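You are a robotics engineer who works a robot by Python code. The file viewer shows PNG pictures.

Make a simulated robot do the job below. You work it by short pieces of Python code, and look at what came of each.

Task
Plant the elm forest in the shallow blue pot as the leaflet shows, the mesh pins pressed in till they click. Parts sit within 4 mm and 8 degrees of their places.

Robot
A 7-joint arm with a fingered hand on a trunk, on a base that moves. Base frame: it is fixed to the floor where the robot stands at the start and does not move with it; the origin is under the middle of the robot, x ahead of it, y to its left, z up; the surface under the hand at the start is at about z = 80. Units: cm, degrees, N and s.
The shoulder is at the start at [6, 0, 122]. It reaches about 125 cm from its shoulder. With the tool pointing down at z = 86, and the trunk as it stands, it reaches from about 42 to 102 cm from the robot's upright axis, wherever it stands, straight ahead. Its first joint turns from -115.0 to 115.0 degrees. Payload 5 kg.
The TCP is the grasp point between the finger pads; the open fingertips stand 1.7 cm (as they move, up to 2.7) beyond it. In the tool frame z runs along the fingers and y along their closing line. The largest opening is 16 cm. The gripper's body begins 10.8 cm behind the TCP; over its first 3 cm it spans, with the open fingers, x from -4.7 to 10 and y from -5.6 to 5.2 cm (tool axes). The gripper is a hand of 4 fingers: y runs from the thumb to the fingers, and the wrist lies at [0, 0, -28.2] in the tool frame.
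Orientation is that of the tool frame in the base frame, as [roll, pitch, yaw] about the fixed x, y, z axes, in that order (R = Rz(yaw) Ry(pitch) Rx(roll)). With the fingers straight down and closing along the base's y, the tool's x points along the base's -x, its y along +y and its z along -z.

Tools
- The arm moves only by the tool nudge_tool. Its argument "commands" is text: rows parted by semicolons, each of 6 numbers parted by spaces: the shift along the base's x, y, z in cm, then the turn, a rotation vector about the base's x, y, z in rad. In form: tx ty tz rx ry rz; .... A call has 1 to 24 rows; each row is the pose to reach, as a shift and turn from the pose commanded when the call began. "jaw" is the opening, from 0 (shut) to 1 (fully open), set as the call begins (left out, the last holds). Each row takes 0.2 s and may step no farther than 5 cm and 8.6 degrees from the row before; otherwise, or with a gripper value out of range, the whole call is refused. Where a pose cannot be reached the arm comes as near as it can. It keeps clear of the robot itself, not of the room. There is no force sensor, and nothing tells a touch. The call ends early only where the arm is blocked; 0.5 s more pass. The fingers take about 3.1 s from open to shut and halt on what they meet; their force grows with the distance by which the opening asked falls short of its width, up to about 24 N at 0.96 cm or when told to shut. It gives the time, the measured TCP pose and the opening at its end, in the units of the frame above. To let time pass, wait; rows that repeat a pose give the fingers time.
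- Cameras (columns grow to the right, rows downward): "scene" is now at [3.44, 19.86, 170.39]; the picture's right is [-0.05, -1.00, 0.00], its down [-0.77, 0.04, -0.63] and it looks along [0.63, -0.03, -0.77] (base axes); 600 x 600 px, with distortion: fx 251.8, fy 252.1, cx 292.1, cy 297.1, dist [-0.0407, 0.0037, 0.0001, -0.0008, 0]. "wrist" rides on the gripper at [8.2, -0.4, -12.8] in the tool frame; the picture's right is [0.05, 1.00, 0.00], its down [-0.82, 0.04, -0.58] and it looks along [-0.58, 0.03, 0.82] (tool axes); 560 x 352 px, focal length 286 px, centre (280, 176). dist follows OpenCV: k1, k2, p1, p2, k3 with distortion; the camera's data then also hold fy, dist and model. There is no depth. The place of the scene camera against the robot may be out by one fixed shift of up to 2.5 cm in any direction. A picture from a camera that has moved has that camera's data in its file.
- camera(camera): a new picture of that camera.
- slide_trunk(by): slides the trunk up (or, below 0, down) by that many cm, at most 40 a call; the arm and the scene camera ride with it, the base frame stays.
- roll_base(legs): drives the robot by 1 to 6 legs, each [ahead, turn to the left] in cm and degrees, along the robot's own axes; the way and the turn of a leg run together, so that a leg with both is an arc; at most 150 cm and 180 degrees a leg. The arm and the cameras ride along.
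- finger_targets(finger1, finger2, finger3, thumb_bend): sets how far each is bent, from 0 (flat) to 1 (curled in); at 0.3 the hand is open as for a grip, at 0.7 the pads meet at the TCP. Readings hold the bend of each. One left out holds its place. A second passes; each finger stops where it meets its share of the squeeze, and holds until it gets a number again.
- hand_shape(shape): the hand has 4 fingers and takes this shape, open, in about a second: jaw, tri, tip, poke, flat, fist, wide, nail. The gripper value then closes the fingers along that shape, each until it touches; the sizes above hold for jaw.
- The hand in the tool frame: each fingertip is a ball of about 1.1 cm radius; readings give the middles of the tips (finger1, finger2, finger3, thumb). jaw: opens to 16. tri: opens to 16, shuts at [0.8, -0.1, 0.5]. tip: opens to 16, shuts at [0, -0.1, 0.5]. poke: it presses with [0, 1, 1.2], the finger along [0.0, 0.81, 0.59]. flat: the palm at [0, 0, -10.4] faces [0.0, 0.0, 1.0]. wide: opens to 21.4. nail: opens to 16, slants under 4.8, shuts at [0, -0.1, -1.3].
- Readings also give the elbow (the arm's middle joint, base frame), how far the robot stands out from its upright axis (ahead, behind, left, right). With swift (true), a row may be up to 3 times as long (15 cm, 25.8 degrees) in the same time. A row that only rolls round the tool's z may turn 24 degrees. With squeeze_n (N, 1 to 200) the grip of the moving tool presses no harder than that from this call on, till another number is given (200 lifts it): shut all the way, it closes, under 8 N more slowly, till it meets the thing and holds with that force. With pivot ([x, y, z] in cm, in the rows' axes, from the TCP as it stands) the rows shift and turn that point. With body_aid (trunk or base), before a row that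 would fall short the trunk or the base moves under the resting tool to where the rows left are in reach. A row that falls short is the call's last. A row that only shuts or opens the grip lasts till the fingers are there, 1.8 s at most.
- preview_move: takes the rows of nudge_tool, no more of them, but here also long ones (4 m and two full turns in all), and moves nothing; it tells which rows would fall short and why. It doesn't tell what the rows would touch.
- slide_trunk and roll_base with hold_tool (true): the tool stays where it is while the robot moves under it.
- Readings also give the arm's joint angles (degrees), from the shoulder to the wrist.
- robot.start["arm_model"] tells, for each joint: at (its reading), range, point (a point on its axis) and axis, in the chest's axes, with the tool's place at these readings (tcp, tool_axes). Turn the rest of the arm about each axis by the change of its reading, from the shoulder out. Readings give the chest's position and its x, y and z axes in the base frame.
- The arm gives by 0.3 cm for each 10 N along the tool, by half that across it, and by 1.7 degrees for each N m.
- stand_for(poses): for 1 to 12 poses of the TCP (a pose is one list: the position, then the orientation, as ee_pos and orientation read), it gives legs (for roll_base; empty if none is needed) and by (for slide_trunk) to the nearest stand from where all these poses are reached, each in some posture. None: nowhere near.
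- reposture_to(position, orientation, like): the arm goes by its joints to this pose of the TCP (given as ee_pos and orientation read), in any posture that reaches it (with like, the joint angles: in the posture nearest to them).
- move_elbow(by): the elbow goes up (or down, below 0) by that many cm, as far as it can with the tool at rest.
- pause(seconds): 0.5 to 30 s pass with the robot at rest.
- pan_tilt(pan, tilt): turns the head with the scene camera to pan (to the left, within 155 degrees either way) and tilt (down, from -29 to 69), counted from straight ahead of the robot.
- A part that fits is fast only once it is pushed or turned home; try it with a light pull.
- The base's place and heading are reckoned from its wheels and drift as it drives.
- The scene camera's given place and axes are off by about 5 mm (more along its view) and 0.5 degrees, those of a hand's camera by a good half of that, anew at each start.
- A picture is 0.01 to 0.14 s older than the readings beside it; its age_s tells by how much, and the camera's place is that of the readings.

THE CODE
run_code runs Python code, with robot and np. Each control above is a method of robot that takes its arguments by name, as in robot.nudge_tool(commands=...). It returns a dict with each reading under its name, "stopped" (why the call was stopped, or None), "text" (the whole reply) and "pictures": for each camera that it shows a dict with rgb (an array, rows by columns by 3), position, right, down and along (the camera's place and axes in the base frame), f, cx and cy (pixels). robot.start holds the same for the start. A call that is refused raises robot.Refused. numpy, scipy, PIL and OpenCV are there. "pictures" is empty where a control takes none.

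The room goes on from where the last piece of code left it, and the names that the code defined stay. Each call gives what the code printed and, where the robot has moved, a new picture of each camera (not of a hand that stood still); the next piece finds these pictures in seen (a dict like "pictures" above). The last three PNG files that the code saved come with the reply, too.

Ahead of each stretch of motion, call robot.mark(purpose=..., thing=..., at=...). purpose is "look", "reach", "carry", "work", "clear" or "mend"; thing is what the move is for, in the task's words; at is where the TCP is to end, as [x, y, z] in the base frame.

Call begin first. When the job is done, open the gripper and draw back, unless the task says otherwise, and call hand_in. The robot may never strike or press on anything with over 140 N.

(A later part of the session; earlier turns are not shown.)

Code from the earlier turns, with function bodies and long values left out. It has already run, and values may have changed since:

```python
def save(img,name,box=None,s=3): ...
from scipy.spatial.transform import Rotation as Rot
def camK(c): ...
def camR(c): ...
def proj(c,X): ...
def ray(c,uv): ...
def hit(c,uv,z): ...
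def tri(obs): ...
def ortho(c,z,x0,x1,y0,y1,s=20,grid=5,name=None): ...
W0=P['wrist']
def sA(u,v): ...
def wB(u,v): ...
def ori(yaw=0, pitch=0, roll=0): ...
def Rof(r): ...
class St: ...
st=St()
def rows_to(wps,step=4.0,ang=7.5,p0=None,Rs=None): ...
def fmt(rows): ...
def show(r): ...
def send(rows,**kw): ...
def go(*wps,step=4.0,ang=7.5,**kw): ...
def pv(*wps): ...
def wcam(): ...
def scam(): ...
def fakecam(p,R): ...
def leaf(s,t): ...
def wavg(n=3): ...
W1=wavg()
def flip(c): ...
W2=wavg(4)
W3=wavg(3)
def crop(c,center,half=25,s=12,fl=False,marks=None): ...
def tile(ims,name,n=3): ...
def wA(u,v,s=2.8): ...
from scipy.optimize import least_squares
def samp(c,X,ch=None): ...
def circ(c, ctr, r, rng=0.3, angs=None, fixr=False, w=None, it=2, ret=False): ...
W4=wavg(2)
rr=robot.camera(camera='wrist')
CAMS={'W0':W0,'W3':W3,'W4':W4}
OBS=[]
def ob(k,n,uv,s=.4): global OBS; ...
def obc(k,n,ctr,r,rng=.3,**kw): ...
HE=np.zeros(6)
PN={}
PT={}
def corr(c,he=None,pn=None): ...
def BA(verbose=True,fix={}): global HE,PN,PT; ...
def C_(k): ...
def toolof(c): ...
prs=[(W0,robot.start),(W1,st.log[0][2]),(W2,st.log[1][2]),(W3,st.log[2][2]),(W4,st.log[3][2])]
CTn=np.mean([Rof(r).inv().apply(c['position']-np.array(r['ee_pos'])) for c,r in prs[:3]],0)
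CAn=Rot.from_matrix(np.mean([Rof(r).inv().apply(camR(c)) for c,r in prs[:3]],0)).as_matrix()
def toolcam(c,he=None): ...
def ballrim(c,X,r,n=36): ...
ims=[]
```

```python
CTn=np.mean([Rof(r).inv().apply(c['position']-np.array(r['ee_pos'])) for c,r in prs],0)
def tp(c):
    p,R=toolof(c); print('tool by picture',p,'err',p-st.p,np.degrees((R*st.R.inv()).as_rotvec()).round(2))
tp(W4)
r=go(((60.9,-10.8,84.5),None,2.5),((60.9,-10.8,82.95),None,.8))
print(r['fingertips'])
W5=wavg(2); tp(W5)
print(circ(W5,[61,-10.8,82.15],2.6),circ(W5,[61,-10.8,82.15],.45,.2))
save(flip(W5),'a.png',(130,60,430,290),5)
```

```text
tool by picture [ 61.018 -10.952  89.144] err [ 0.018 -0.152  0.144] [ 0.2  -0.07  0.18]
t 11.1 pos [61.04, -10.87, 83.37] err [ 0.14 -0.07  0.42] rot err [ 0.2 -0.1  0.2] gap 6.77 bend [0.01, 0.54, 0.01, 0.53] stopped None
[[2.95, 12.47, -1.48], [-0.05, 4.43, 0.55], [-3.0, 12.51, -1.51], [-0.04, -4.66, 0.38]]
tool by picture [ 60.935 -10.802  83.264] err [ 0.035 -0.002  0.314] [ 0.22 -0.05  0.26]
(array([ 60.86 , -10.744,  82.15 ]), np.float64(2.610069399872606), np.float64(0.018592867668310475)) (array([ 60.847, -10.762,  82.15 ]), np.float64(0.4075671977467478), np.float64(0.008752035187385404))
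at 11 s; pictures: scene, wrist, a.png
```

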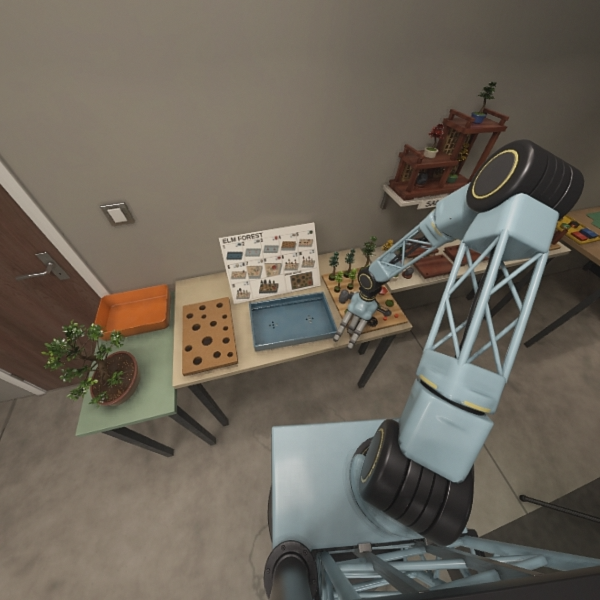

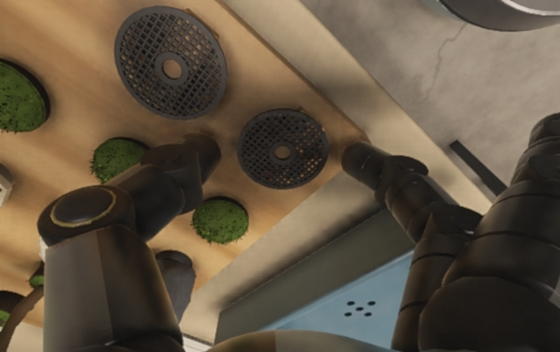

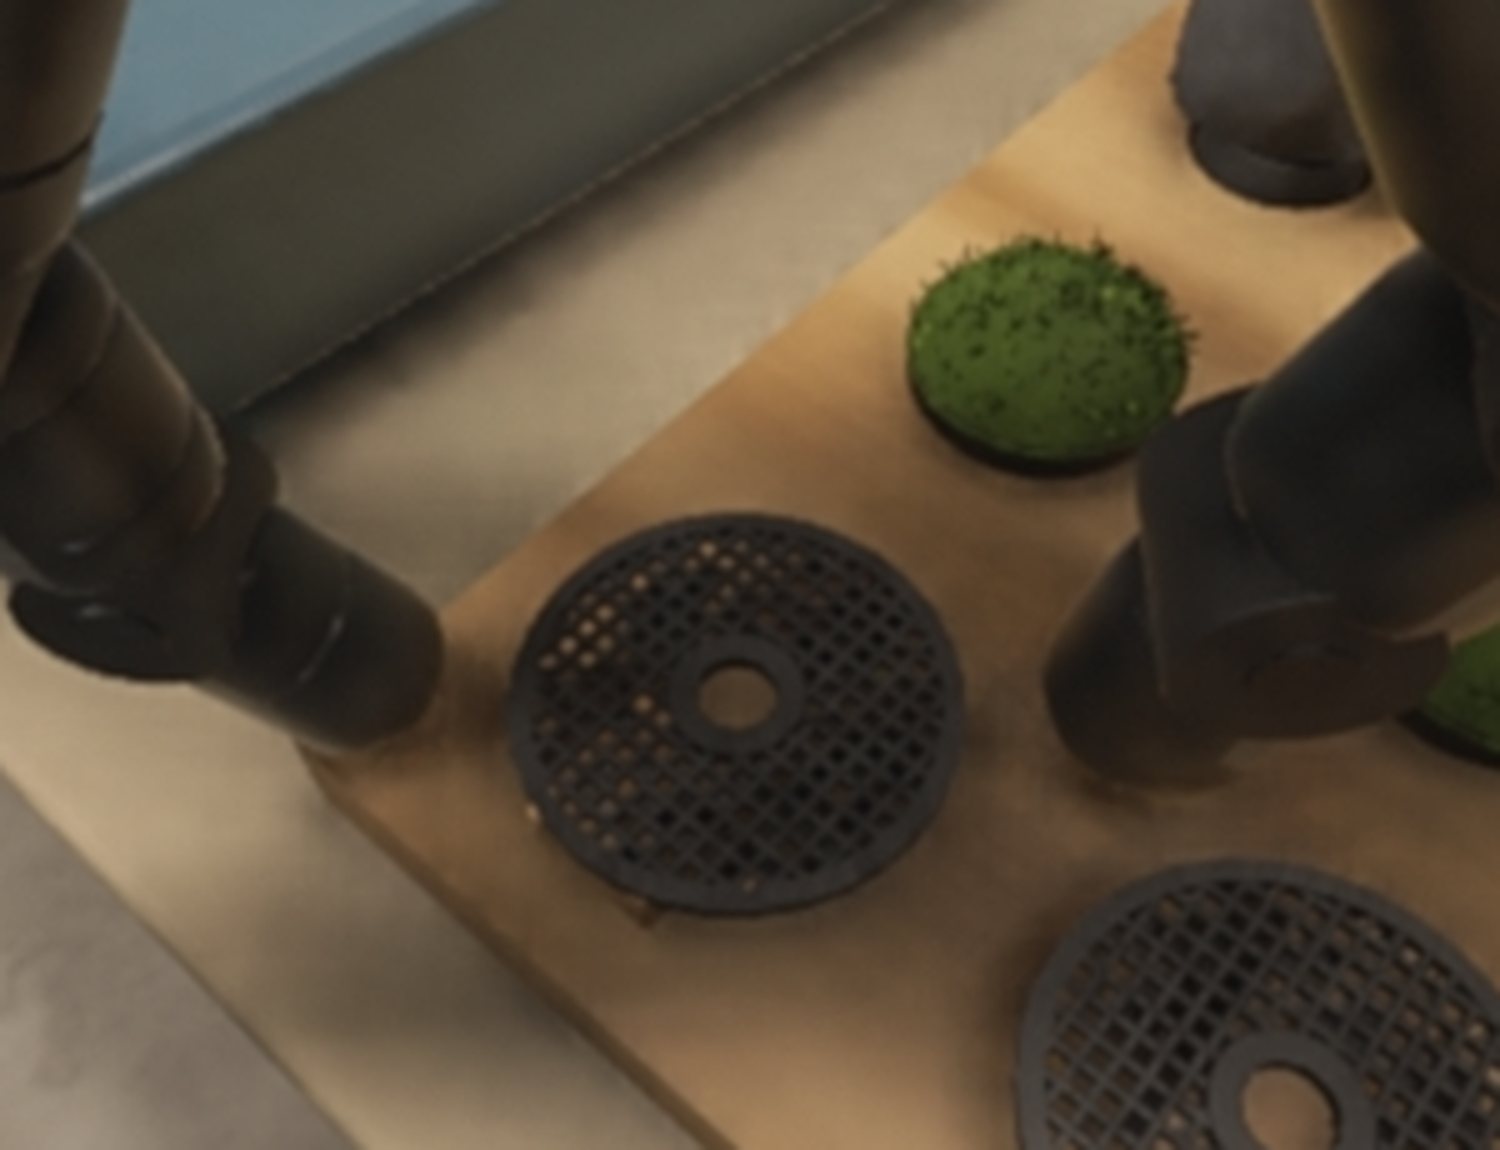

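```python
CAMS['W5']=W5
obc('W5','mesh1',[60.85,-10.8,82.15],.43,.2); obc('W5','mesh2',[62.35,-17.6,82.15],.43,.2)
def blob(c,uv,rad=5,dark=True):
    im=c['rgb'].astype(float).mean(2); u,v=uv
    for _ in range(3):
        U,V=np.meshgrid(np.arange(int(u)-rad-1,int(u)+rad+3),np.arange(int(v)-rad-1,int(v)+rad+3)); d=np.hypot(U-u,V-v)
        I=im[V,U]; bg=np.median(I[(d>rad-1)&(d<=rad+1)]); w=np.clip((bg-I) if dark else (I-bg),0,None)*(d<=rad); w=np.clip(w-.2*w.max(),0,None)
        u,v=(w*U).sum()/w.sum(),(w*V).sum()/w.sum()
    return np.array([u,v])
for n in ['dR','dRf','dRb','dRl','dRr']:
    p=proj(C_('W5'),PT[n]); q=blob(W5,p,6); ob('W5',n,q); print(n,p,q)
BA()
t=toolcam(W5)
tile([crop(C_('W5'),(360,140),36,9,marks=np.r_[ballrim(t,(0,4.45,.58),1.1),[proj(C_('W5'),PT['boardFL'])]]),crop(W5,(195,150),36,9,marks=ballrim(t,(0,-4.66,.4),1.3)),crop(W5,(300,120),36,9)],'a.png')
```

```text
dR [358.325 310.215] [359.212 308.497]
dRf [370.432 304.496] [371.189 302.823]
dRb [346.962 315.582] [347.715 313.919]
dRl [366.673 315.588] [367.65  313.931]
dRr [349.659 304.445] [350.444 302.841]
HE [ 0.03 -0.16 -0.11] [ 0.   -0.02  0.16] sd [0.17 0.23 0.27] [0.23 0.21 0.22] rms 0.34
boardFL [56.51 -7.69 81.21] [0.15 0.19 0.44]
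dR [65.82  8.52 80.85] [0.15 0.16 0.34]
dRb [67.19  8.71 80.85] [0.15 0.16 0.35]
dRf [64.43  8.33 80.84] [0.15 0.16 0.34]
dRl [65.62  9.91 80.85] [0.16 0.16 0.35]
dRr [66.01  7.13 80.84] [0.15 0.16 0.34]
leafBR [85.49  1.24 80.04] [0.28 0.21 0.41]
mesh1 [ 60.8  -10.84  82.  ] [0.14 0.14 0.34]
mesh2 [ 62.26 -17.71  81.98] [0.15 0.14 0.37]
potBRin [77.06  1.8  84.47] [0.18 0.17 0.36]
at 11 s; pictures: a.png
```

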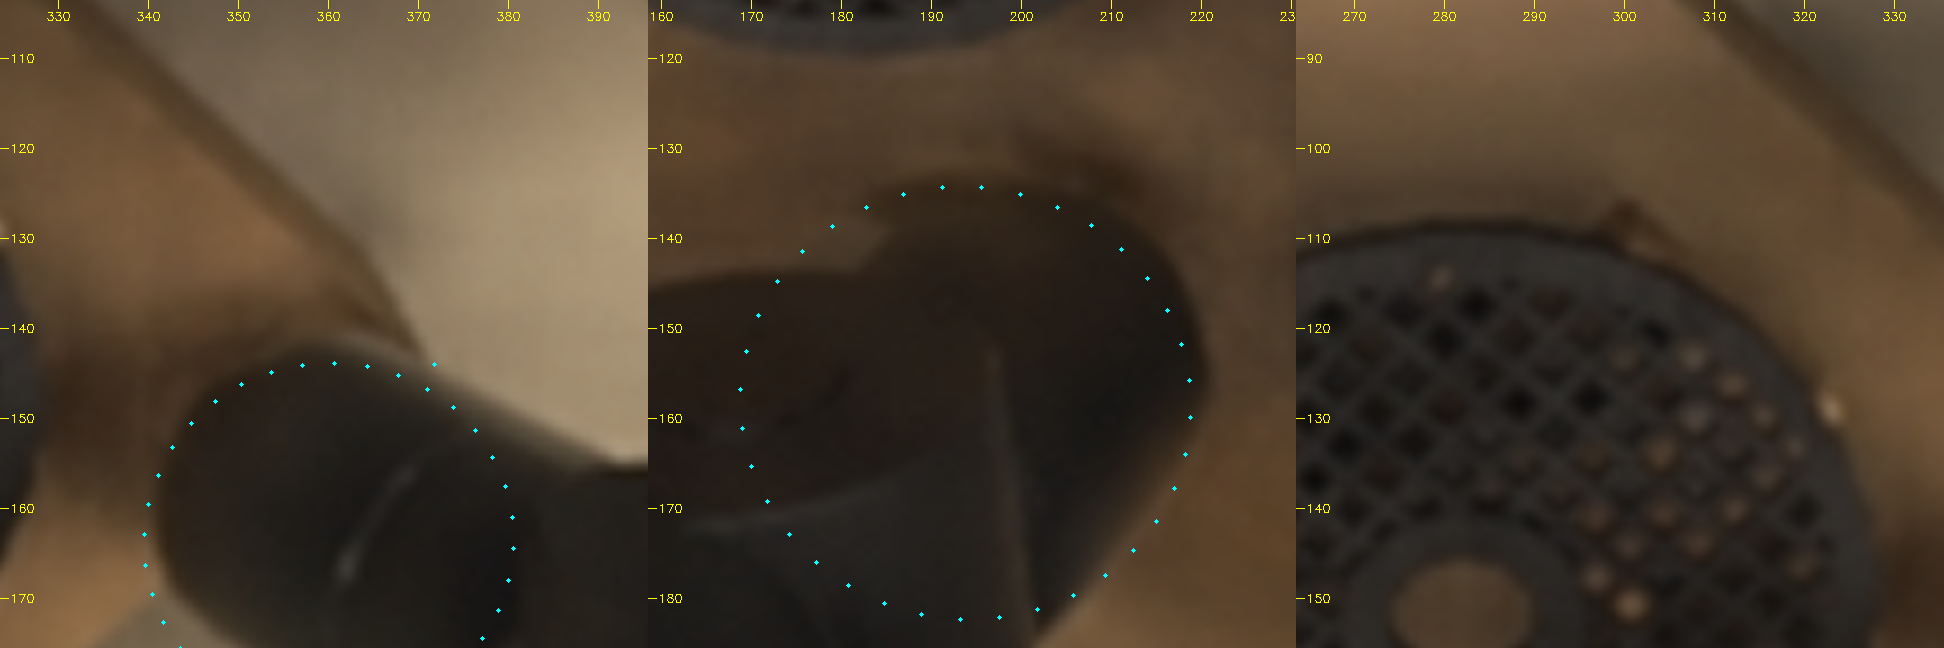

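```python
r=go(((60.85,-10.8,82.65),None))
print(r['fingertips'],r['joint angles'])
W6=wavg(2); tp(W6)
t=toolcam(W6)
tile([crop(W6,(360,140),36,9,marks=ballrim(t,(0,4.45,.58),1.1)),crop(W6,(195,150),36,9,marks=ballrim(t,(0,-4.66,.4),1.3))],'a.png')
```

```text
t 11.8 pos [61.05, -10.87, 83.35] err [ 0.2  -0.07  0.7 ] rot err [ 0.1 -0.1  0.2] gap 6.78 bend [0.01, 0.54, 0.01, 0.53] stopped None
[[2.95, 12.47, -1.48], [0.06, 4.4, 0.47], [-3.0, 12.51, -1.51], [-0.04, -4.66, 0.38]] [32.0, 48.3, 25.0, 117.9, -49.3, 24.5, -108.4]
tool by picture [ 60.943 -10.802  83.248] err [ 0.093 -0.002  0.598] [ 0.17 -0.05  0.26]
at 12 s; pictures: scene, wrist, a.png
```

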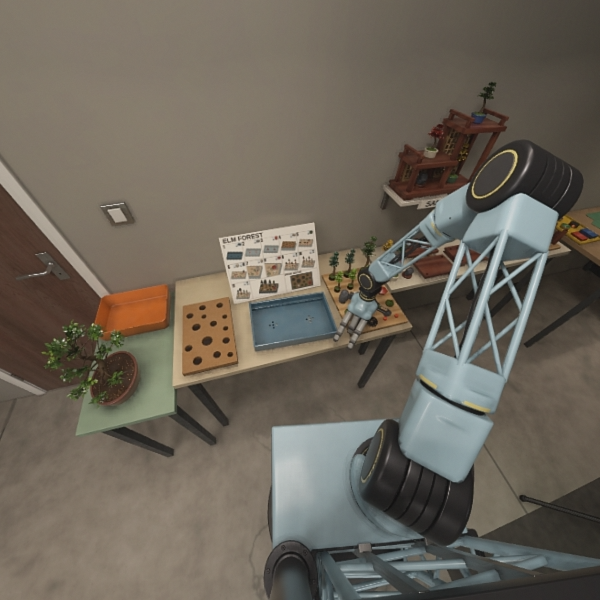

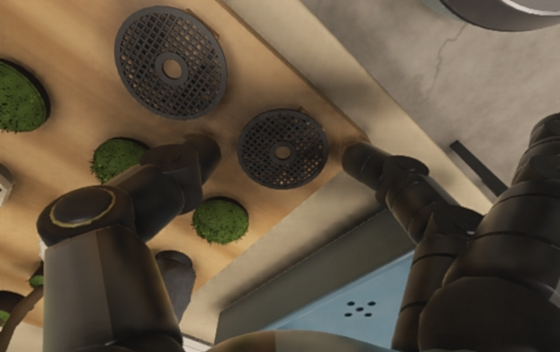

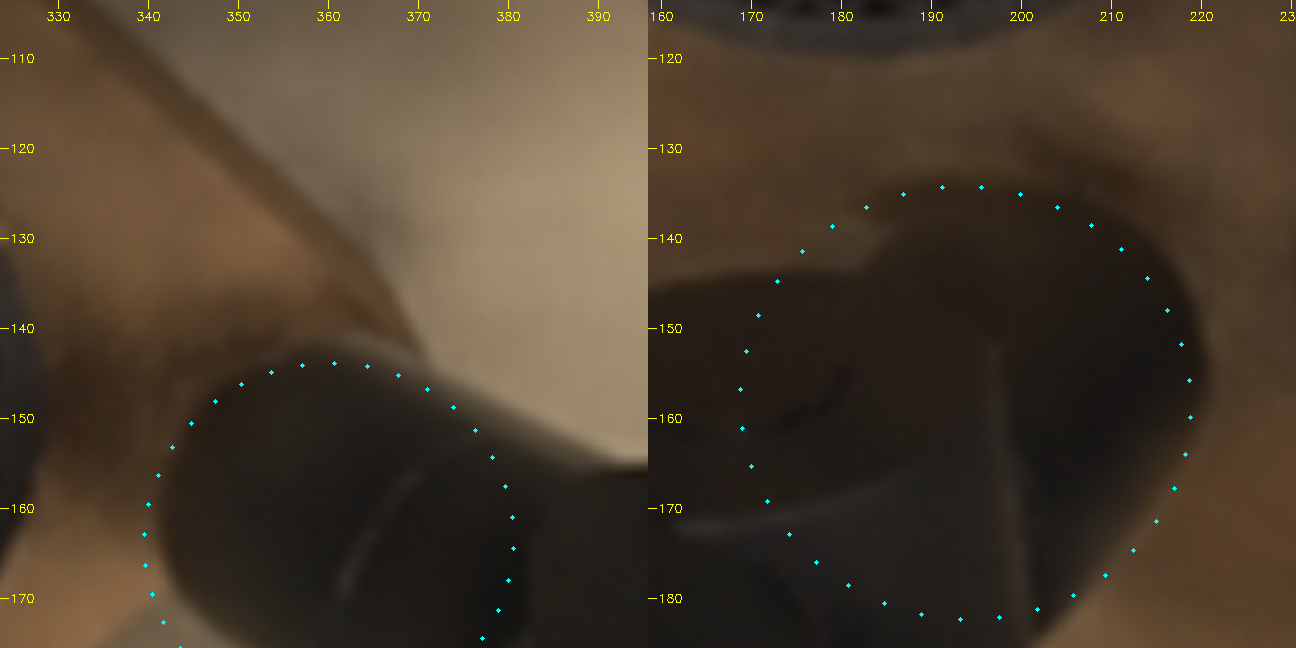

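```python
r=go(((60.85,-10.8,83.2),None),jaw=0.0,squeeze_n=5)
print(r['fingertips'])
W7=wavg(1); tp(W7)
save(flip(W7),'a.png',(130,60,430,290),5)
```

```text
t 12.5 pos [61.08, -10.92, 83.42] err [ 0.23 -0.12  0.22] rot err [ 0.2 -0.1  0.2] gap 6.1 bend [0.01, 0.54, 0.01, 0.55] stopped None
[[2.95, 12.47, -1.48], [-0.02, 4.18, 0.63], [-3.0, 12.51, -1.51], [0.01, -4.25, 0.39]]
tool by picture [ 60.826 -10.861  83.392] err [-0.024 -0.061  0.192] [ 0.4  -0.    0.24]
at 12 s; pictures: scene, wrist, a.png
```

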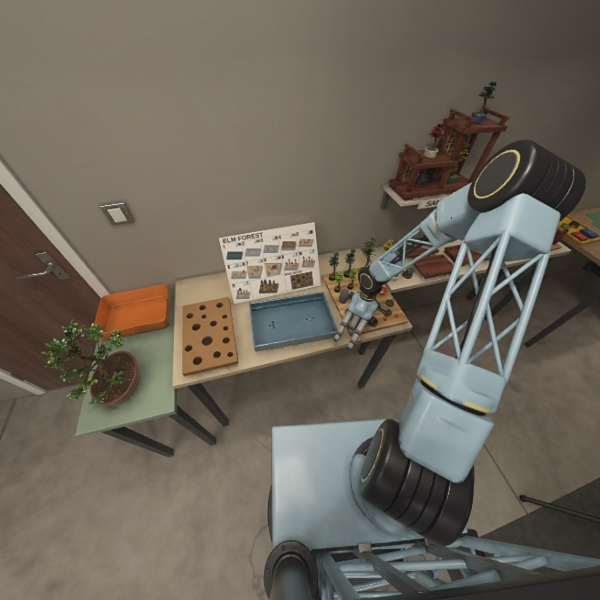

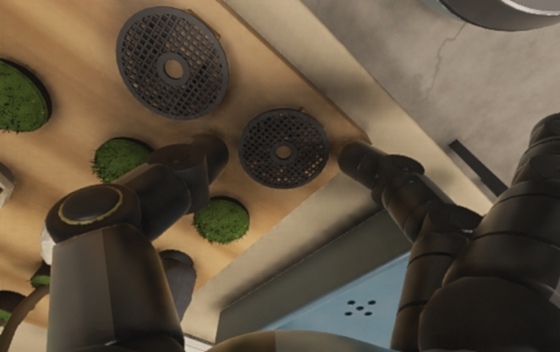

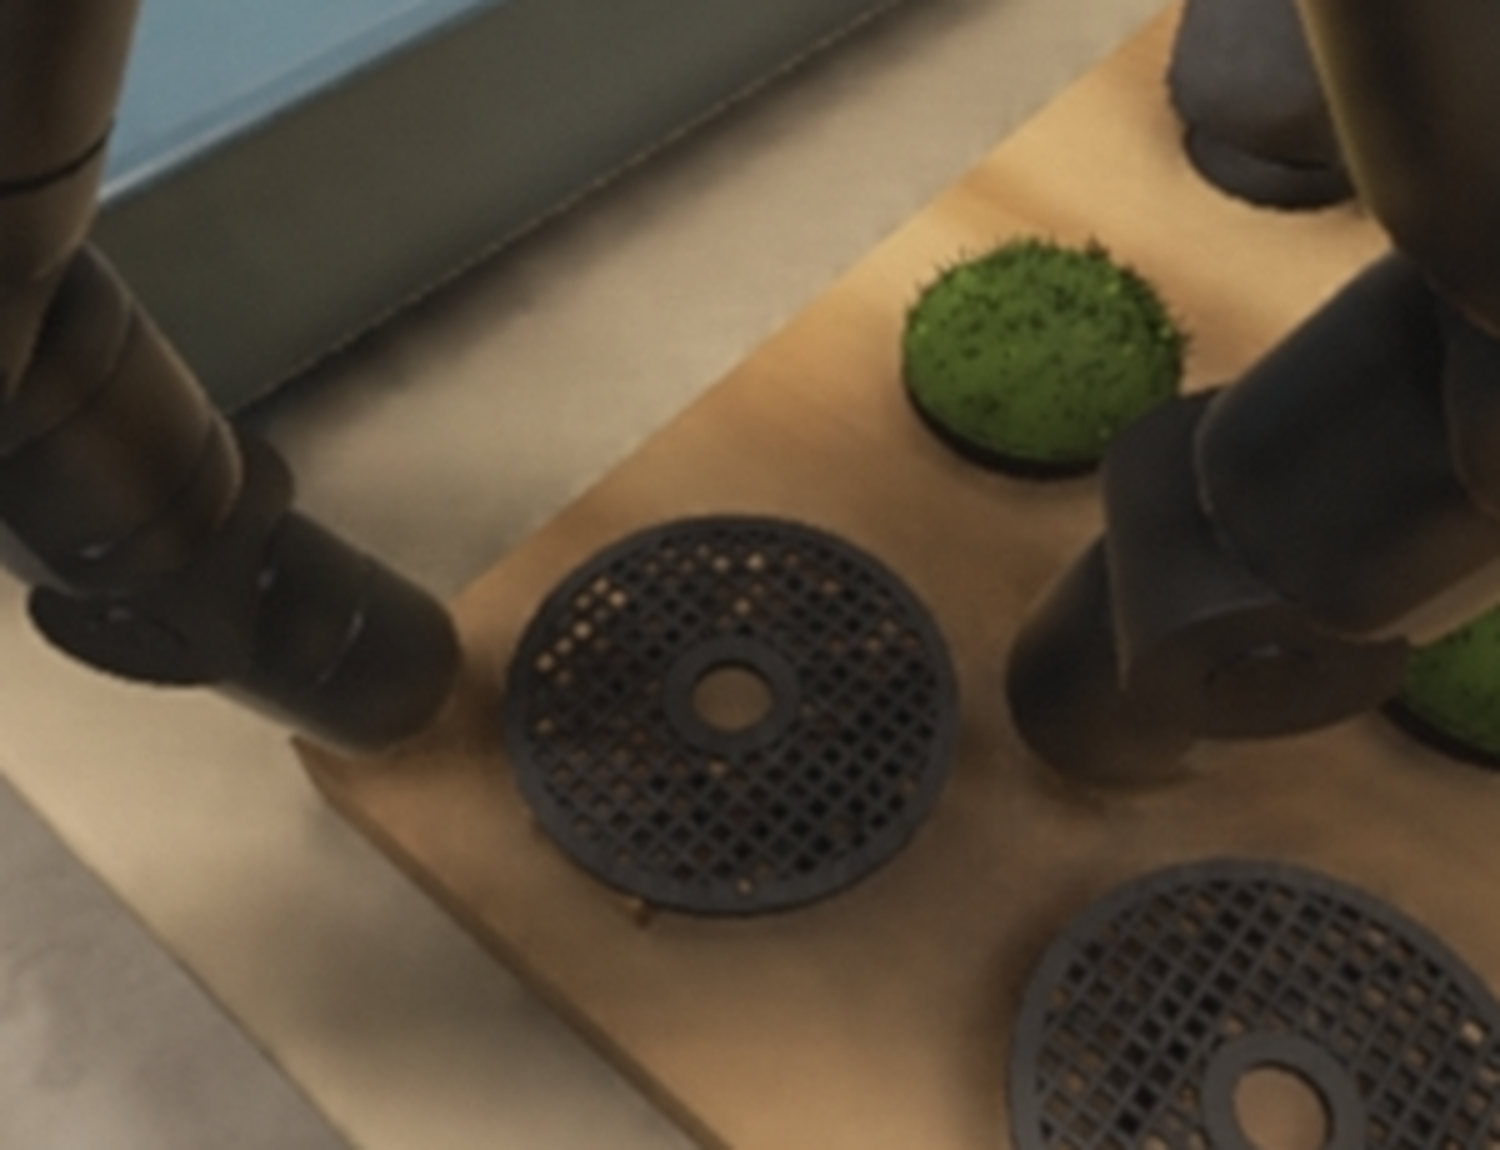

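```python
def hold(n=1,**kw): return send([(st.p.copy(),st.R)]*n,**kw)
r=send([(np.array([60.85,-10.8,83.08]),st.R)]*5)
print(r['fingertips'])
W7=wavg(1); tp(W7)
save(flip(W7),'a.png',(130,60,430,290),5)
```

```text
t 14.0 pos [61.04, -10.9, 83.32] err [ 0.19 -0.1   0.24] rot err [-0.  -0.5  0.1] gap 4.78 bend [0.07, 0.58, 0.07, 0.59] stopped None
[[3.06, 11.82, -0.94], [0.02, 3.5, 0.5], [-2.98, 11.84, -0.91], [0.06, -3.42, 0.4]]
tool by picture [ 61.094 -10.798  83.123] err [0.244 0.002 0.043] [ 0.01 -0.43  0.04]
at 14 s; pictures: scene, wrist, a.png
```

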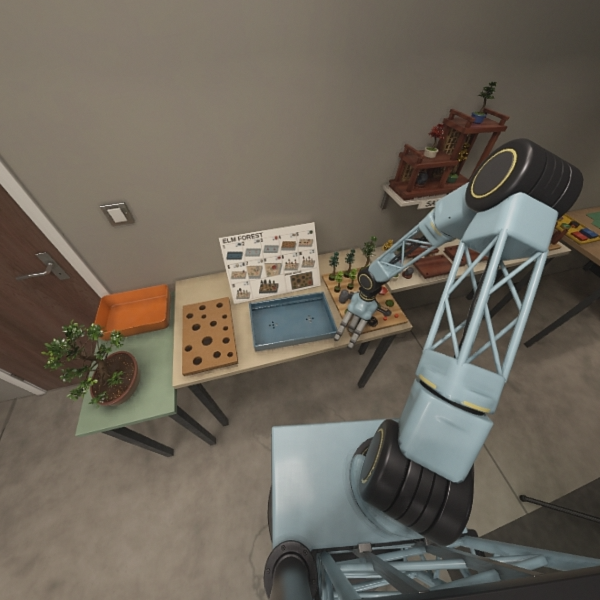

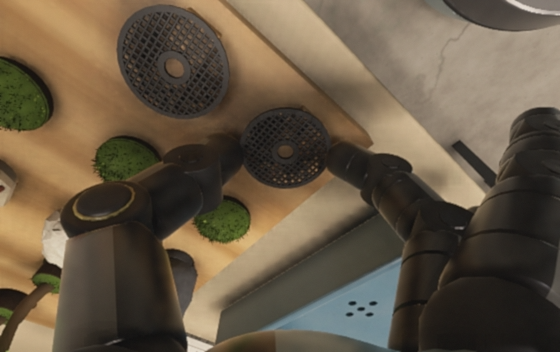

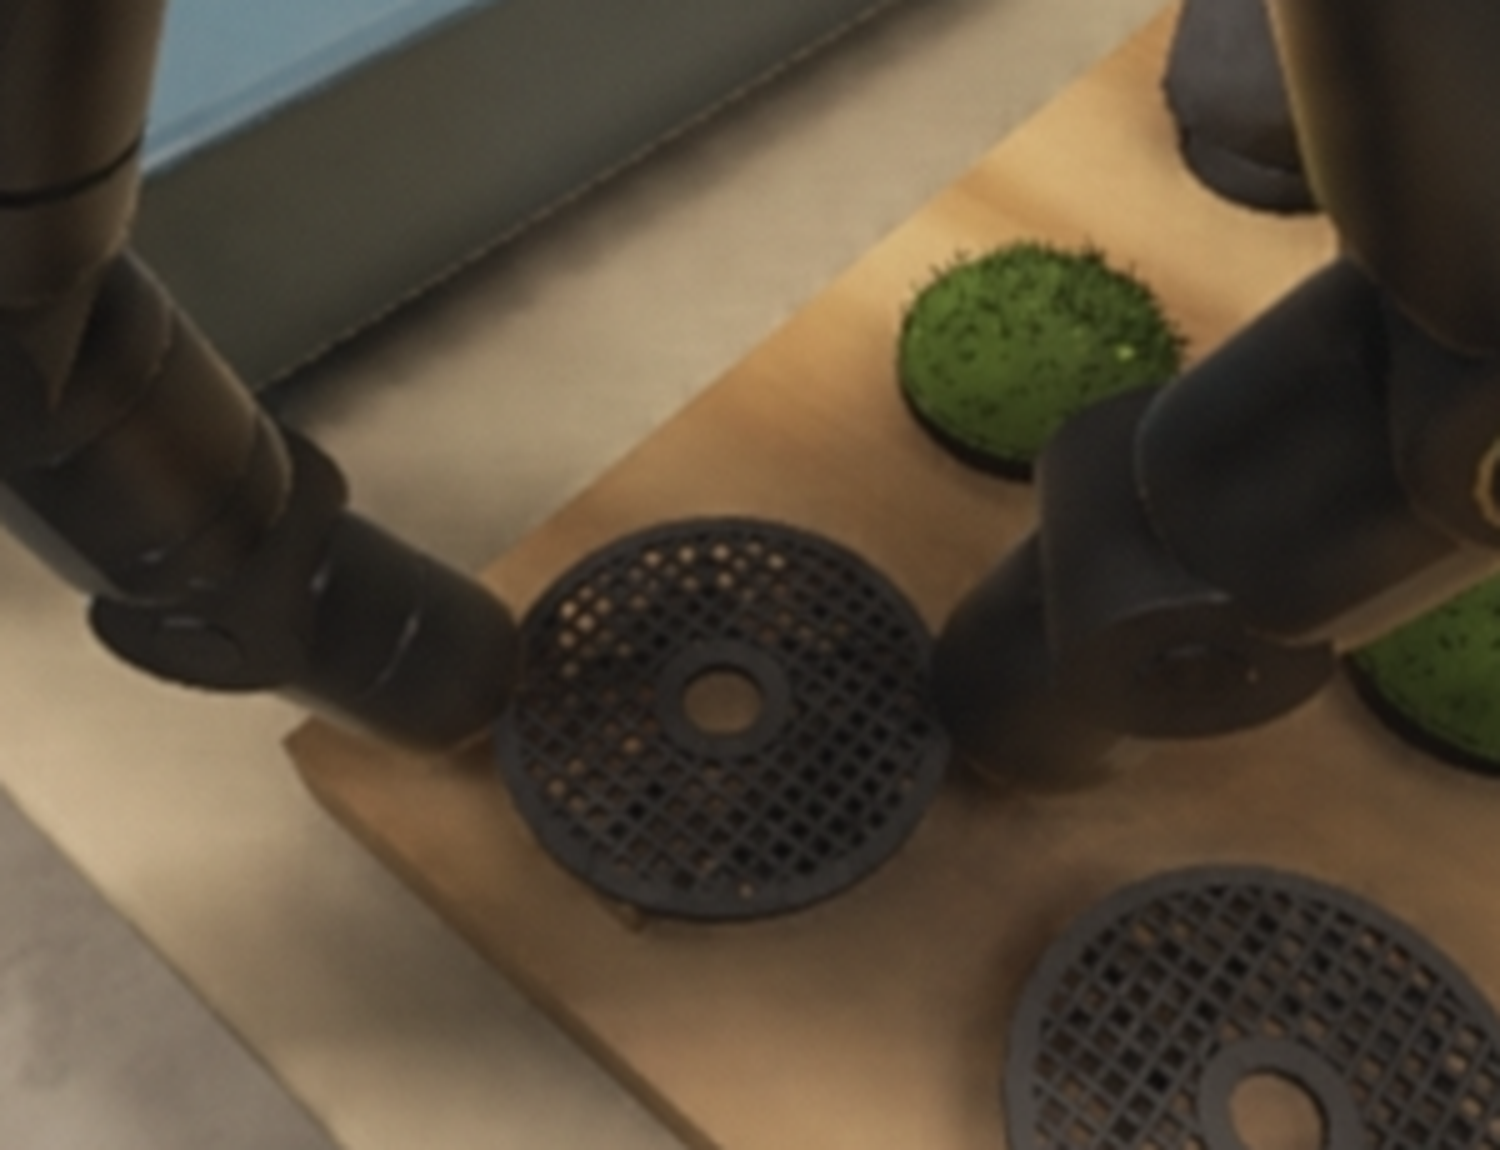

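```python
robot.mark(purpose='carry',thing='first mesh',at=[65.8,8.5,83.2])
r=go(((60.85,-10.8,84.7),None,.8),((60.85,-10.8,88.5),None,2))
print(r['fingertips'])
W8=wavg(2); tp(W8)
save(flip(W8),'a.png',(130,60,430,290),5)
```

```text
t 15.5 pos [60.95, -10.72, 88.48] err [ 0.1   0.08 -0.02] rot err [ 0.1 -0.3  0.1] gap 2.78 bend [0.02, 0.63, 0.02, 0.63] stopped None
[[3.01, 12.41, -1.54], [0.04, 2.43, 0.59], [-3.0, 12.51, -1.52], [-0.03, -2.56, 0.33]]
tool by picture [ 60.806 -10.722  88.363] err [-0.044  0.078 -0.137] [ 0.25 -0.11  0.18]
at 16 s; pictures: scene, wrist, a.png
```

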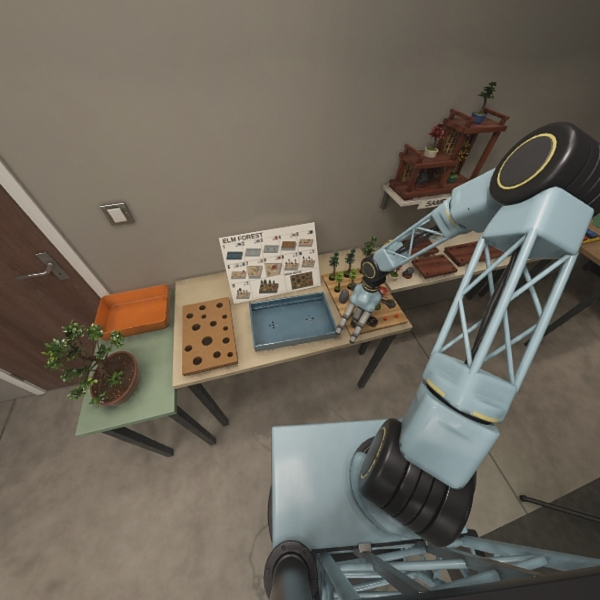

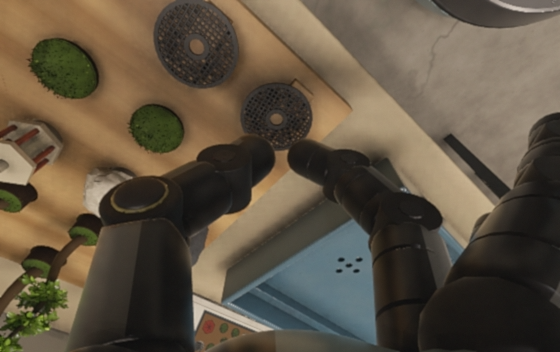

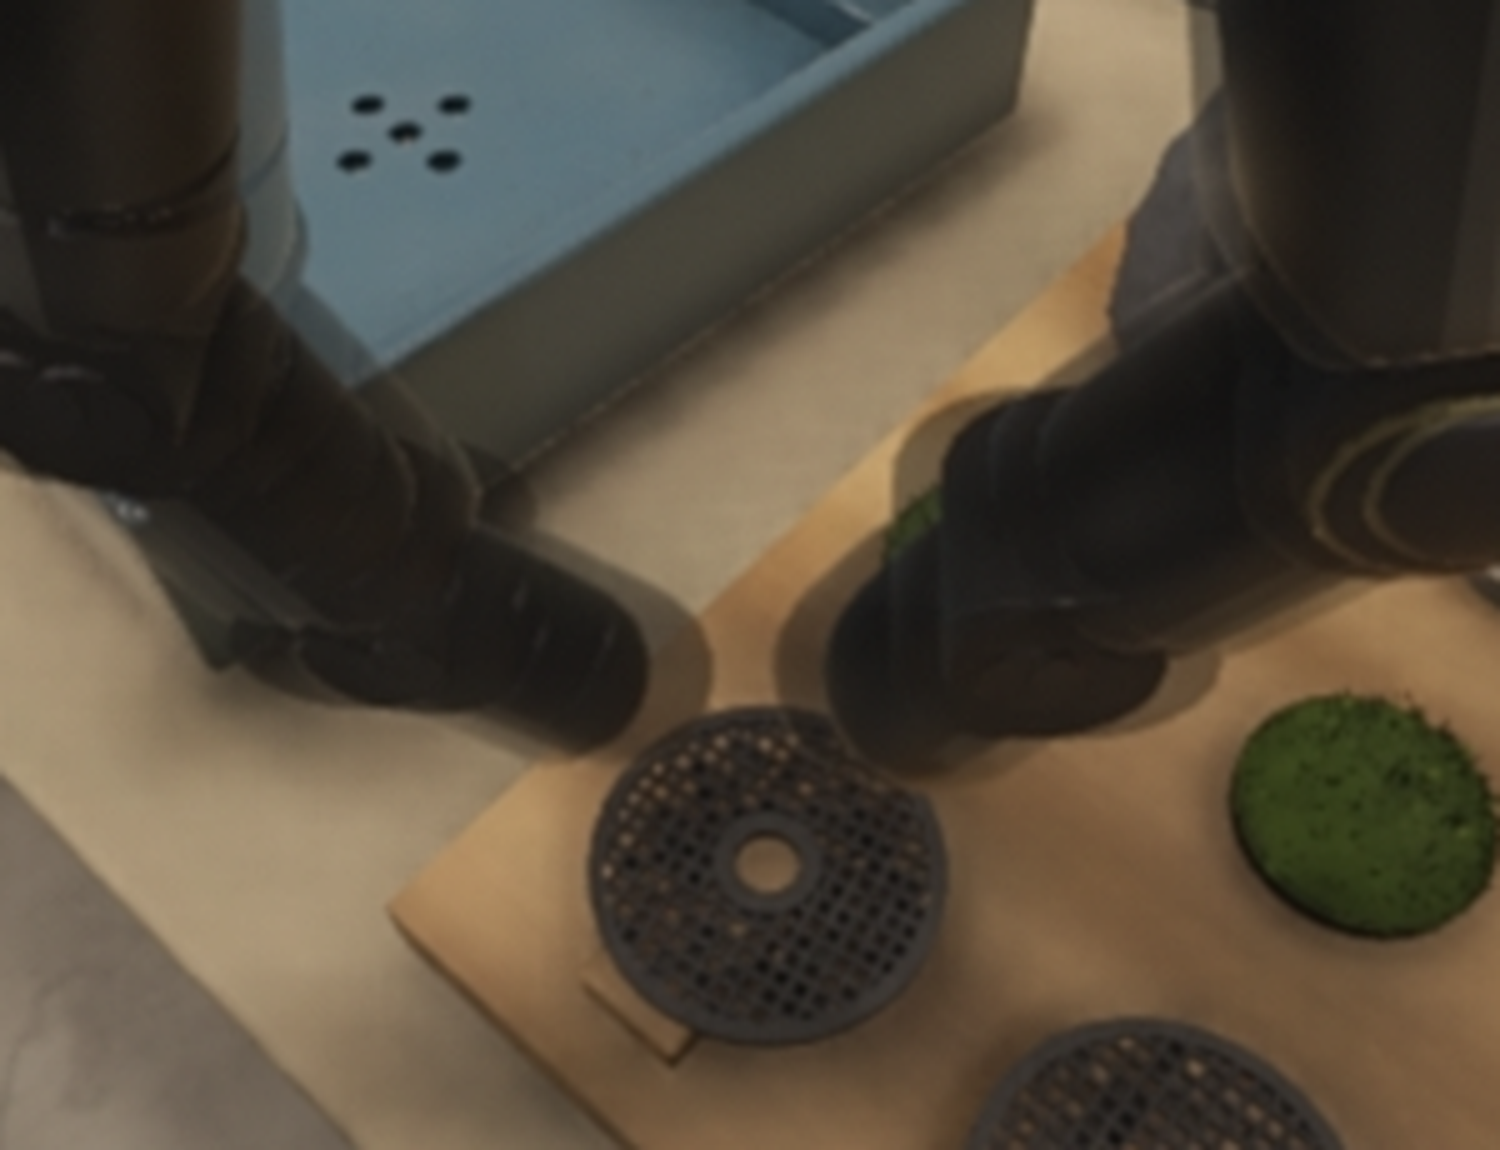

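```python
W8=wavg(2); CAMS.update(W7=W7,W8=W8,W6=W6)
for k in ('W6','W7','W8'):
    obc(k,'mesh2',[62.3,-17.65,82.05],.43,.25)
    for n in ['dR','dRf','dRb','dRl','dRr']:
        p=proj(C_(k),PT[n]); q=blob(CAMS[k],p,6); ob(k,n,q)
obc('W6','mesh1',[60.85,-10.8,82.1],.43,.2)
print(circ(C_('W8'),hit(C_('W8'),(276.5,117),82.05),2.6),circ(C_('W8'),hit(C_('W8'),(276.5,117),82.05),.43,.2))
tile([crop(W7,(366,136),16,18),crop(W8,(348,104),16,18),crop(W8,(302,86),16,18),crop(W7,(302,108),16,18),crop(W4,(352-58,80),16,18),crop(W3,(280,90),16,18)],'a.png')
```

```text
(array([ 61.074, -10.848,  82.05 ]), np.float64(2.5846989893090053), np.float64(0.0212662646655688)) (array([ 61.088, -10.821,  82.05 ]), np.float64(0.41977095666341196), np.float64(0.008451314830599632))
at 16 s; pictures: a.png
```

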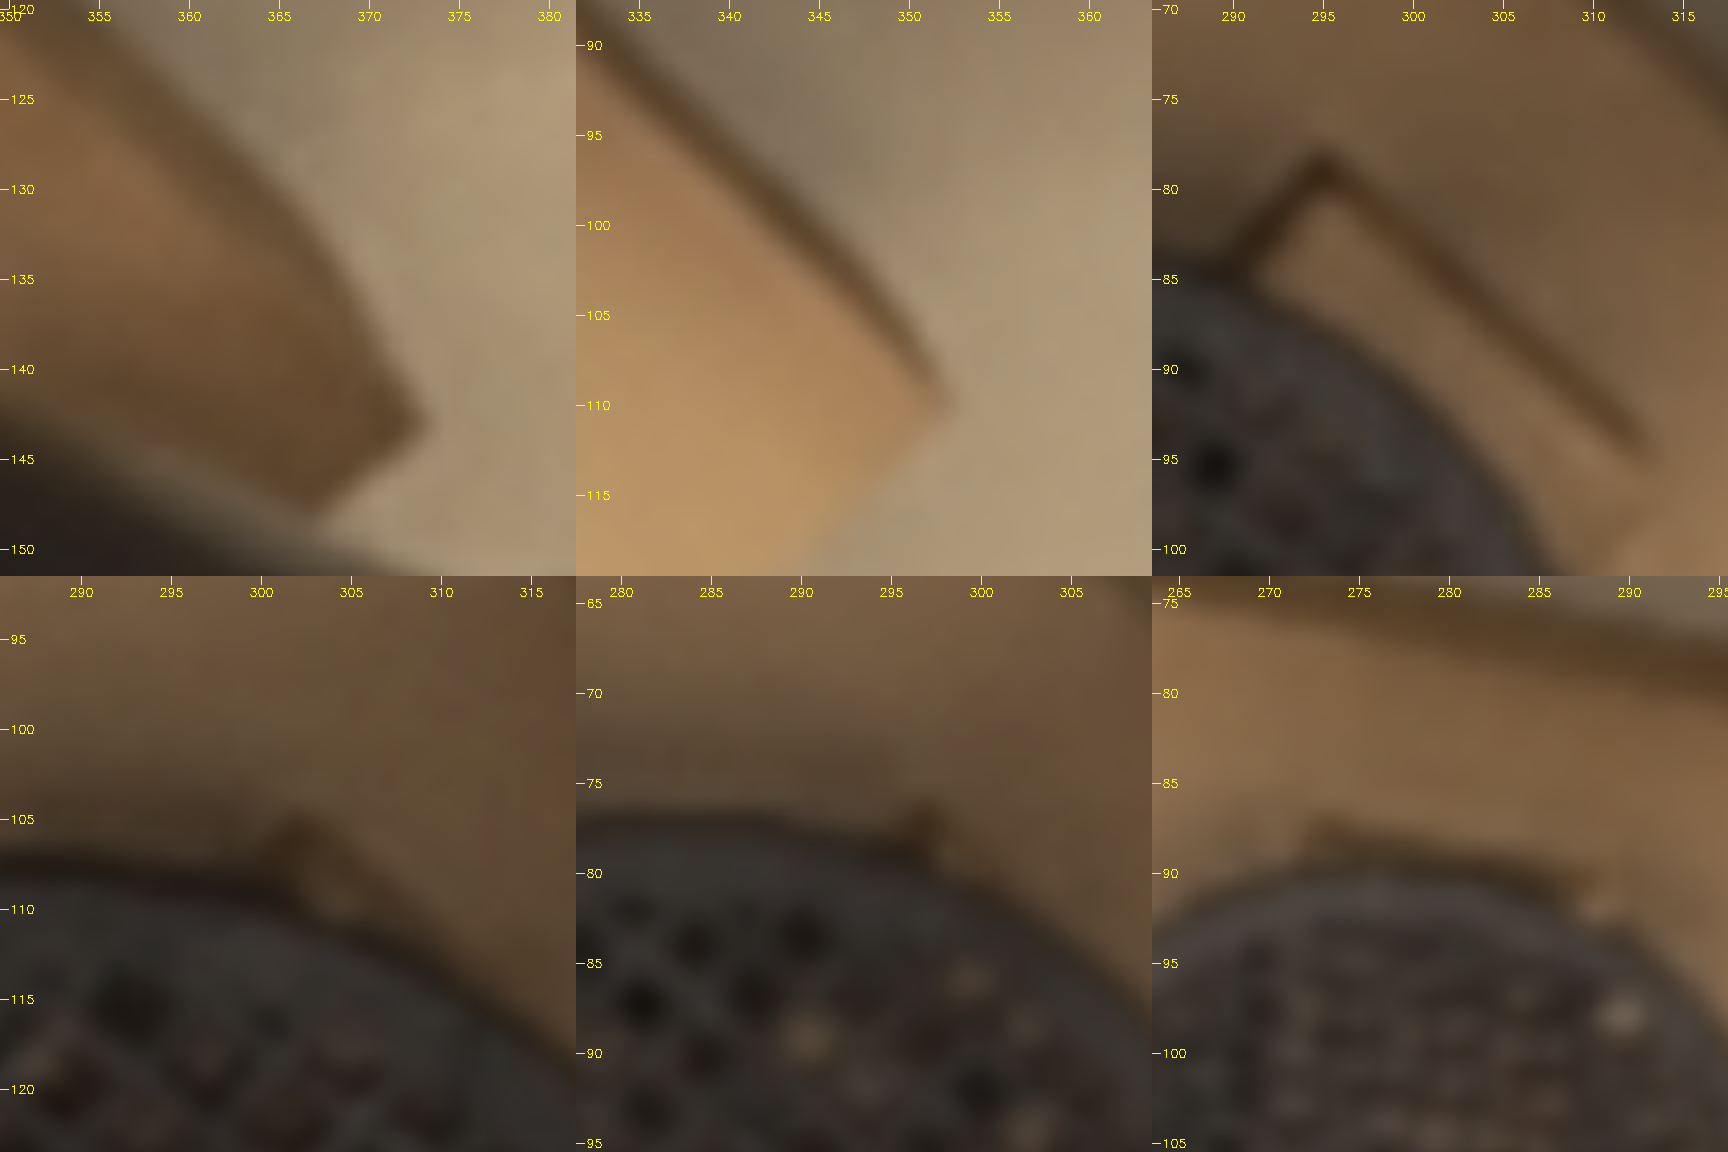

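```python
ob('W7','boardFL',(373.7,143.2),.5);ob('W8','boardFL',(352.8,110.2),.5)
ob('W7','standB',(302,104.7),.6);ob('W8','standB',(294.8,77.6),.6);ob('W3','standB',(272.3,86.8),.7);ob('W4','standB',(296.8,76),.6)
ob('W7','standT',(303,108.5),.7);ob('W8','standT',(295.3,80.3),.6);ob('W3','standT',(272.3,88.8),.8);ob('W4','standT',(297.5,78.5),.8)
BA()
for k in PN: print(k,PN[k][:3],np.degrees(PN[k][3:]))
```

```text
HE [ 0.07 -0.19 -0.13] [ 0.12 -0.02  0.13] sd [0.17 0.23 0.27] [0.23 0.2  0.22] rms 0.63
boardFL [56.44 -7.71 81.15] [0.14 0.17 0.38]
dR [65.73  8.57 80.69] [0.15 0.15 0.34]
dRb [67.12  8.75 80.7 ] [0.15 0.15 0.34]
dRf [64.34  8.37 80.69] [0.15 0.15 0.34]
dRl [65.53  9.96 80.69] [0.15 0.15 0.34]
dRr [65.93  7.17 80.69] [0.14 0.15 0.34]
leafBR [85.46  1.27 79.87] [0.28 0.2  0.4 ]
mesh1 [ 60.71 -10.84  81.89] [0.14 0.14 0.33]
mesh2 [ 62.18 -17.74  81.84] [0.15 0.14 0.36]
potBRin [77.02  1.83 84.33] [0.18 0.16 0.36]
standB [ 58.42 -12.3   81.48] [0.15 0.16 0.44]
standT [ 58.42 -12.28  82.01] [0.15 0.16 0.44]
  outlier W7 mesh2 [-0.3  1.3]
W0 [ 0.011 -0.002 -0.001] [ 0.012  0.052 -0.016]
W3 [-0.011 -0.001  0.002] [ 0.009 -0.018 -0.002]
W4 [ 0.05  -0.024  0.063] [0.082 0.023 0.021]
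W5 [ 0.002 -0.024 -0.014] [-0.018 -0.025  0.088]
W6 [-0.002 -0.027 -0.01 ] [-0.009 -0.024  0.071]
W7 [ 0.01   0.092 -0.008] [-0.049  0.067 -0.193]
W8 [-0.067  0.011 -0.023] [-0.012 -0.077 -0.013]
at 16 s; pictures: none, as the robot has not moved
```

```python
m1=circ(C_('W8'),hit(C_('W8'),(276.5,117),81.9),2.6); print(m1)
print(circ(C_('W7'),[60.8,-10.8,81.9],.43,.25), toolof(W7)[0])
robot.mark(purpose='mend',thing='first mesh',at=[61.1,-10.8,82.6])
r=robot.hand_shape(shape='nail'); print(r['finger_gap'],r['fingertips'])
p=m1[0]+[.08,0,0]
r=send(rows_to([((p[0],p[1],85.0),None,.45)]),jaw=0.385,squeeze_n=10)
print(r['fingertips'])
W9=wavg(1); tp(W9)
save(flip(W9),'a.png',(130,60,430,290),5)
```

```text
(array([ 61.118, -10.894,  81.9  ]), np.float64(2.60706544240177), np.float64(0.022625288279927158))
(array([ 60.716, -10.729,  81.9  ]), np.float64(0.41028167872704846), np.float64(0.012720975902072745)) [ 61.094 -10.798  83.123]
15.9 [[3.01, 12.41, -1.54], [0.07, 8.31, 0.94], [-3.0, 12.51, -1.52], [0.02, -8.58, 0.7]]
t 19.3 pos [61.24, -10.83, 84.98] err [ 0.04  0.06 -0.02] rot err [ 0.2 -0.1  0.1] gap 6.57 bend [0.02, 0.56, 0.02, 0.5] stopped None
[[3.01, 12.41, -1.54], [-0.01, 4.11, -0.09], [-3.0, 12.51, -1.52], [-0.04, -4.84, 0.26]]
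tool by picture [ 61.221 -10.85   84.769] err [ 0.023  0.044 -0.231] [ 0.1  -0.14  0.11]
at 19 s; pictures: scene, wrist, a.png
```

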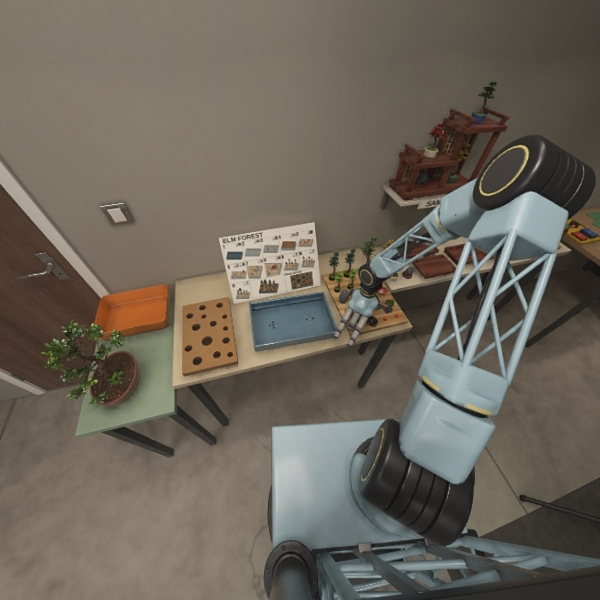

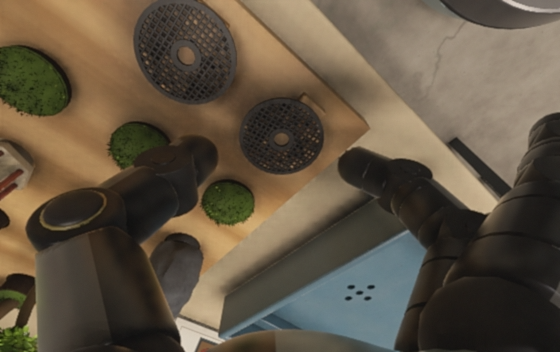

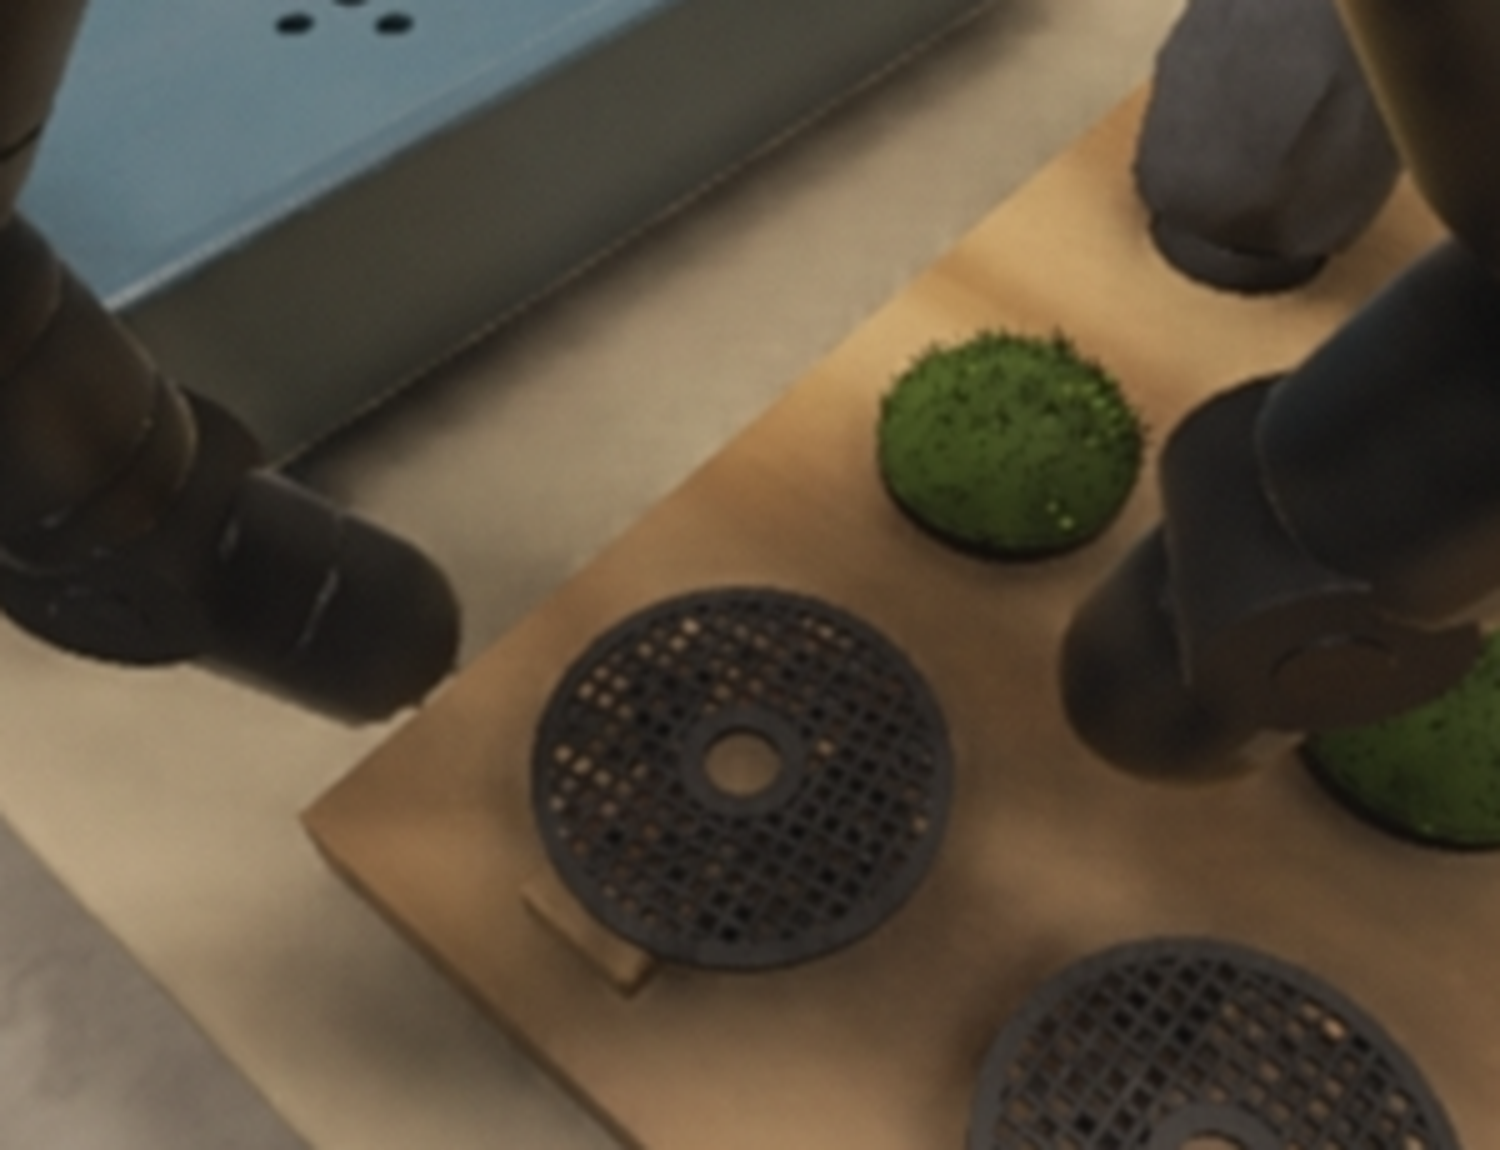

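```python
r=send([(np.array([p[0],p[1],84.2]),st.R)]*3,jaw=0.325)
print(r['fingertips'])
W10=wavg(2); tp(W10)
t=toolcam(W10,np.zeros(6)); ft=np.array(r['fingertips'])
tile([crop(W10,proj(t,ft[1]),40,9,marks=ballrim(t,ft[1],1.1)),crop(W10,proj(t,ft[3]),40,9,marks=ballrim(t,ft[3],1.3))],'b.png')
save(flip(W10),'a.png',(130,60,430,290),5)
```

```text
t 20.4 pos [61.19, -10.89, 84.22] err [-0.01  0.    0.02] rot err [ 0.1 -0.2  0.2] gap 5.18 bend [0.04, 0.61, 0.04, 0.46] stopped None
[[3.01, 12.13, -1.06], [-0.1, 3.53, -0.93], [-2.98, 12.19, -1.11], [0.08, -3.82, -0.96]]
tool by picture [ 61.118 -10.871  84.078] err [-0.08   0.022 -0.122] [ 0.24 -0.07  0.1 ]
at 20 s; pictures: scene, wrist, b.png, a.png
```

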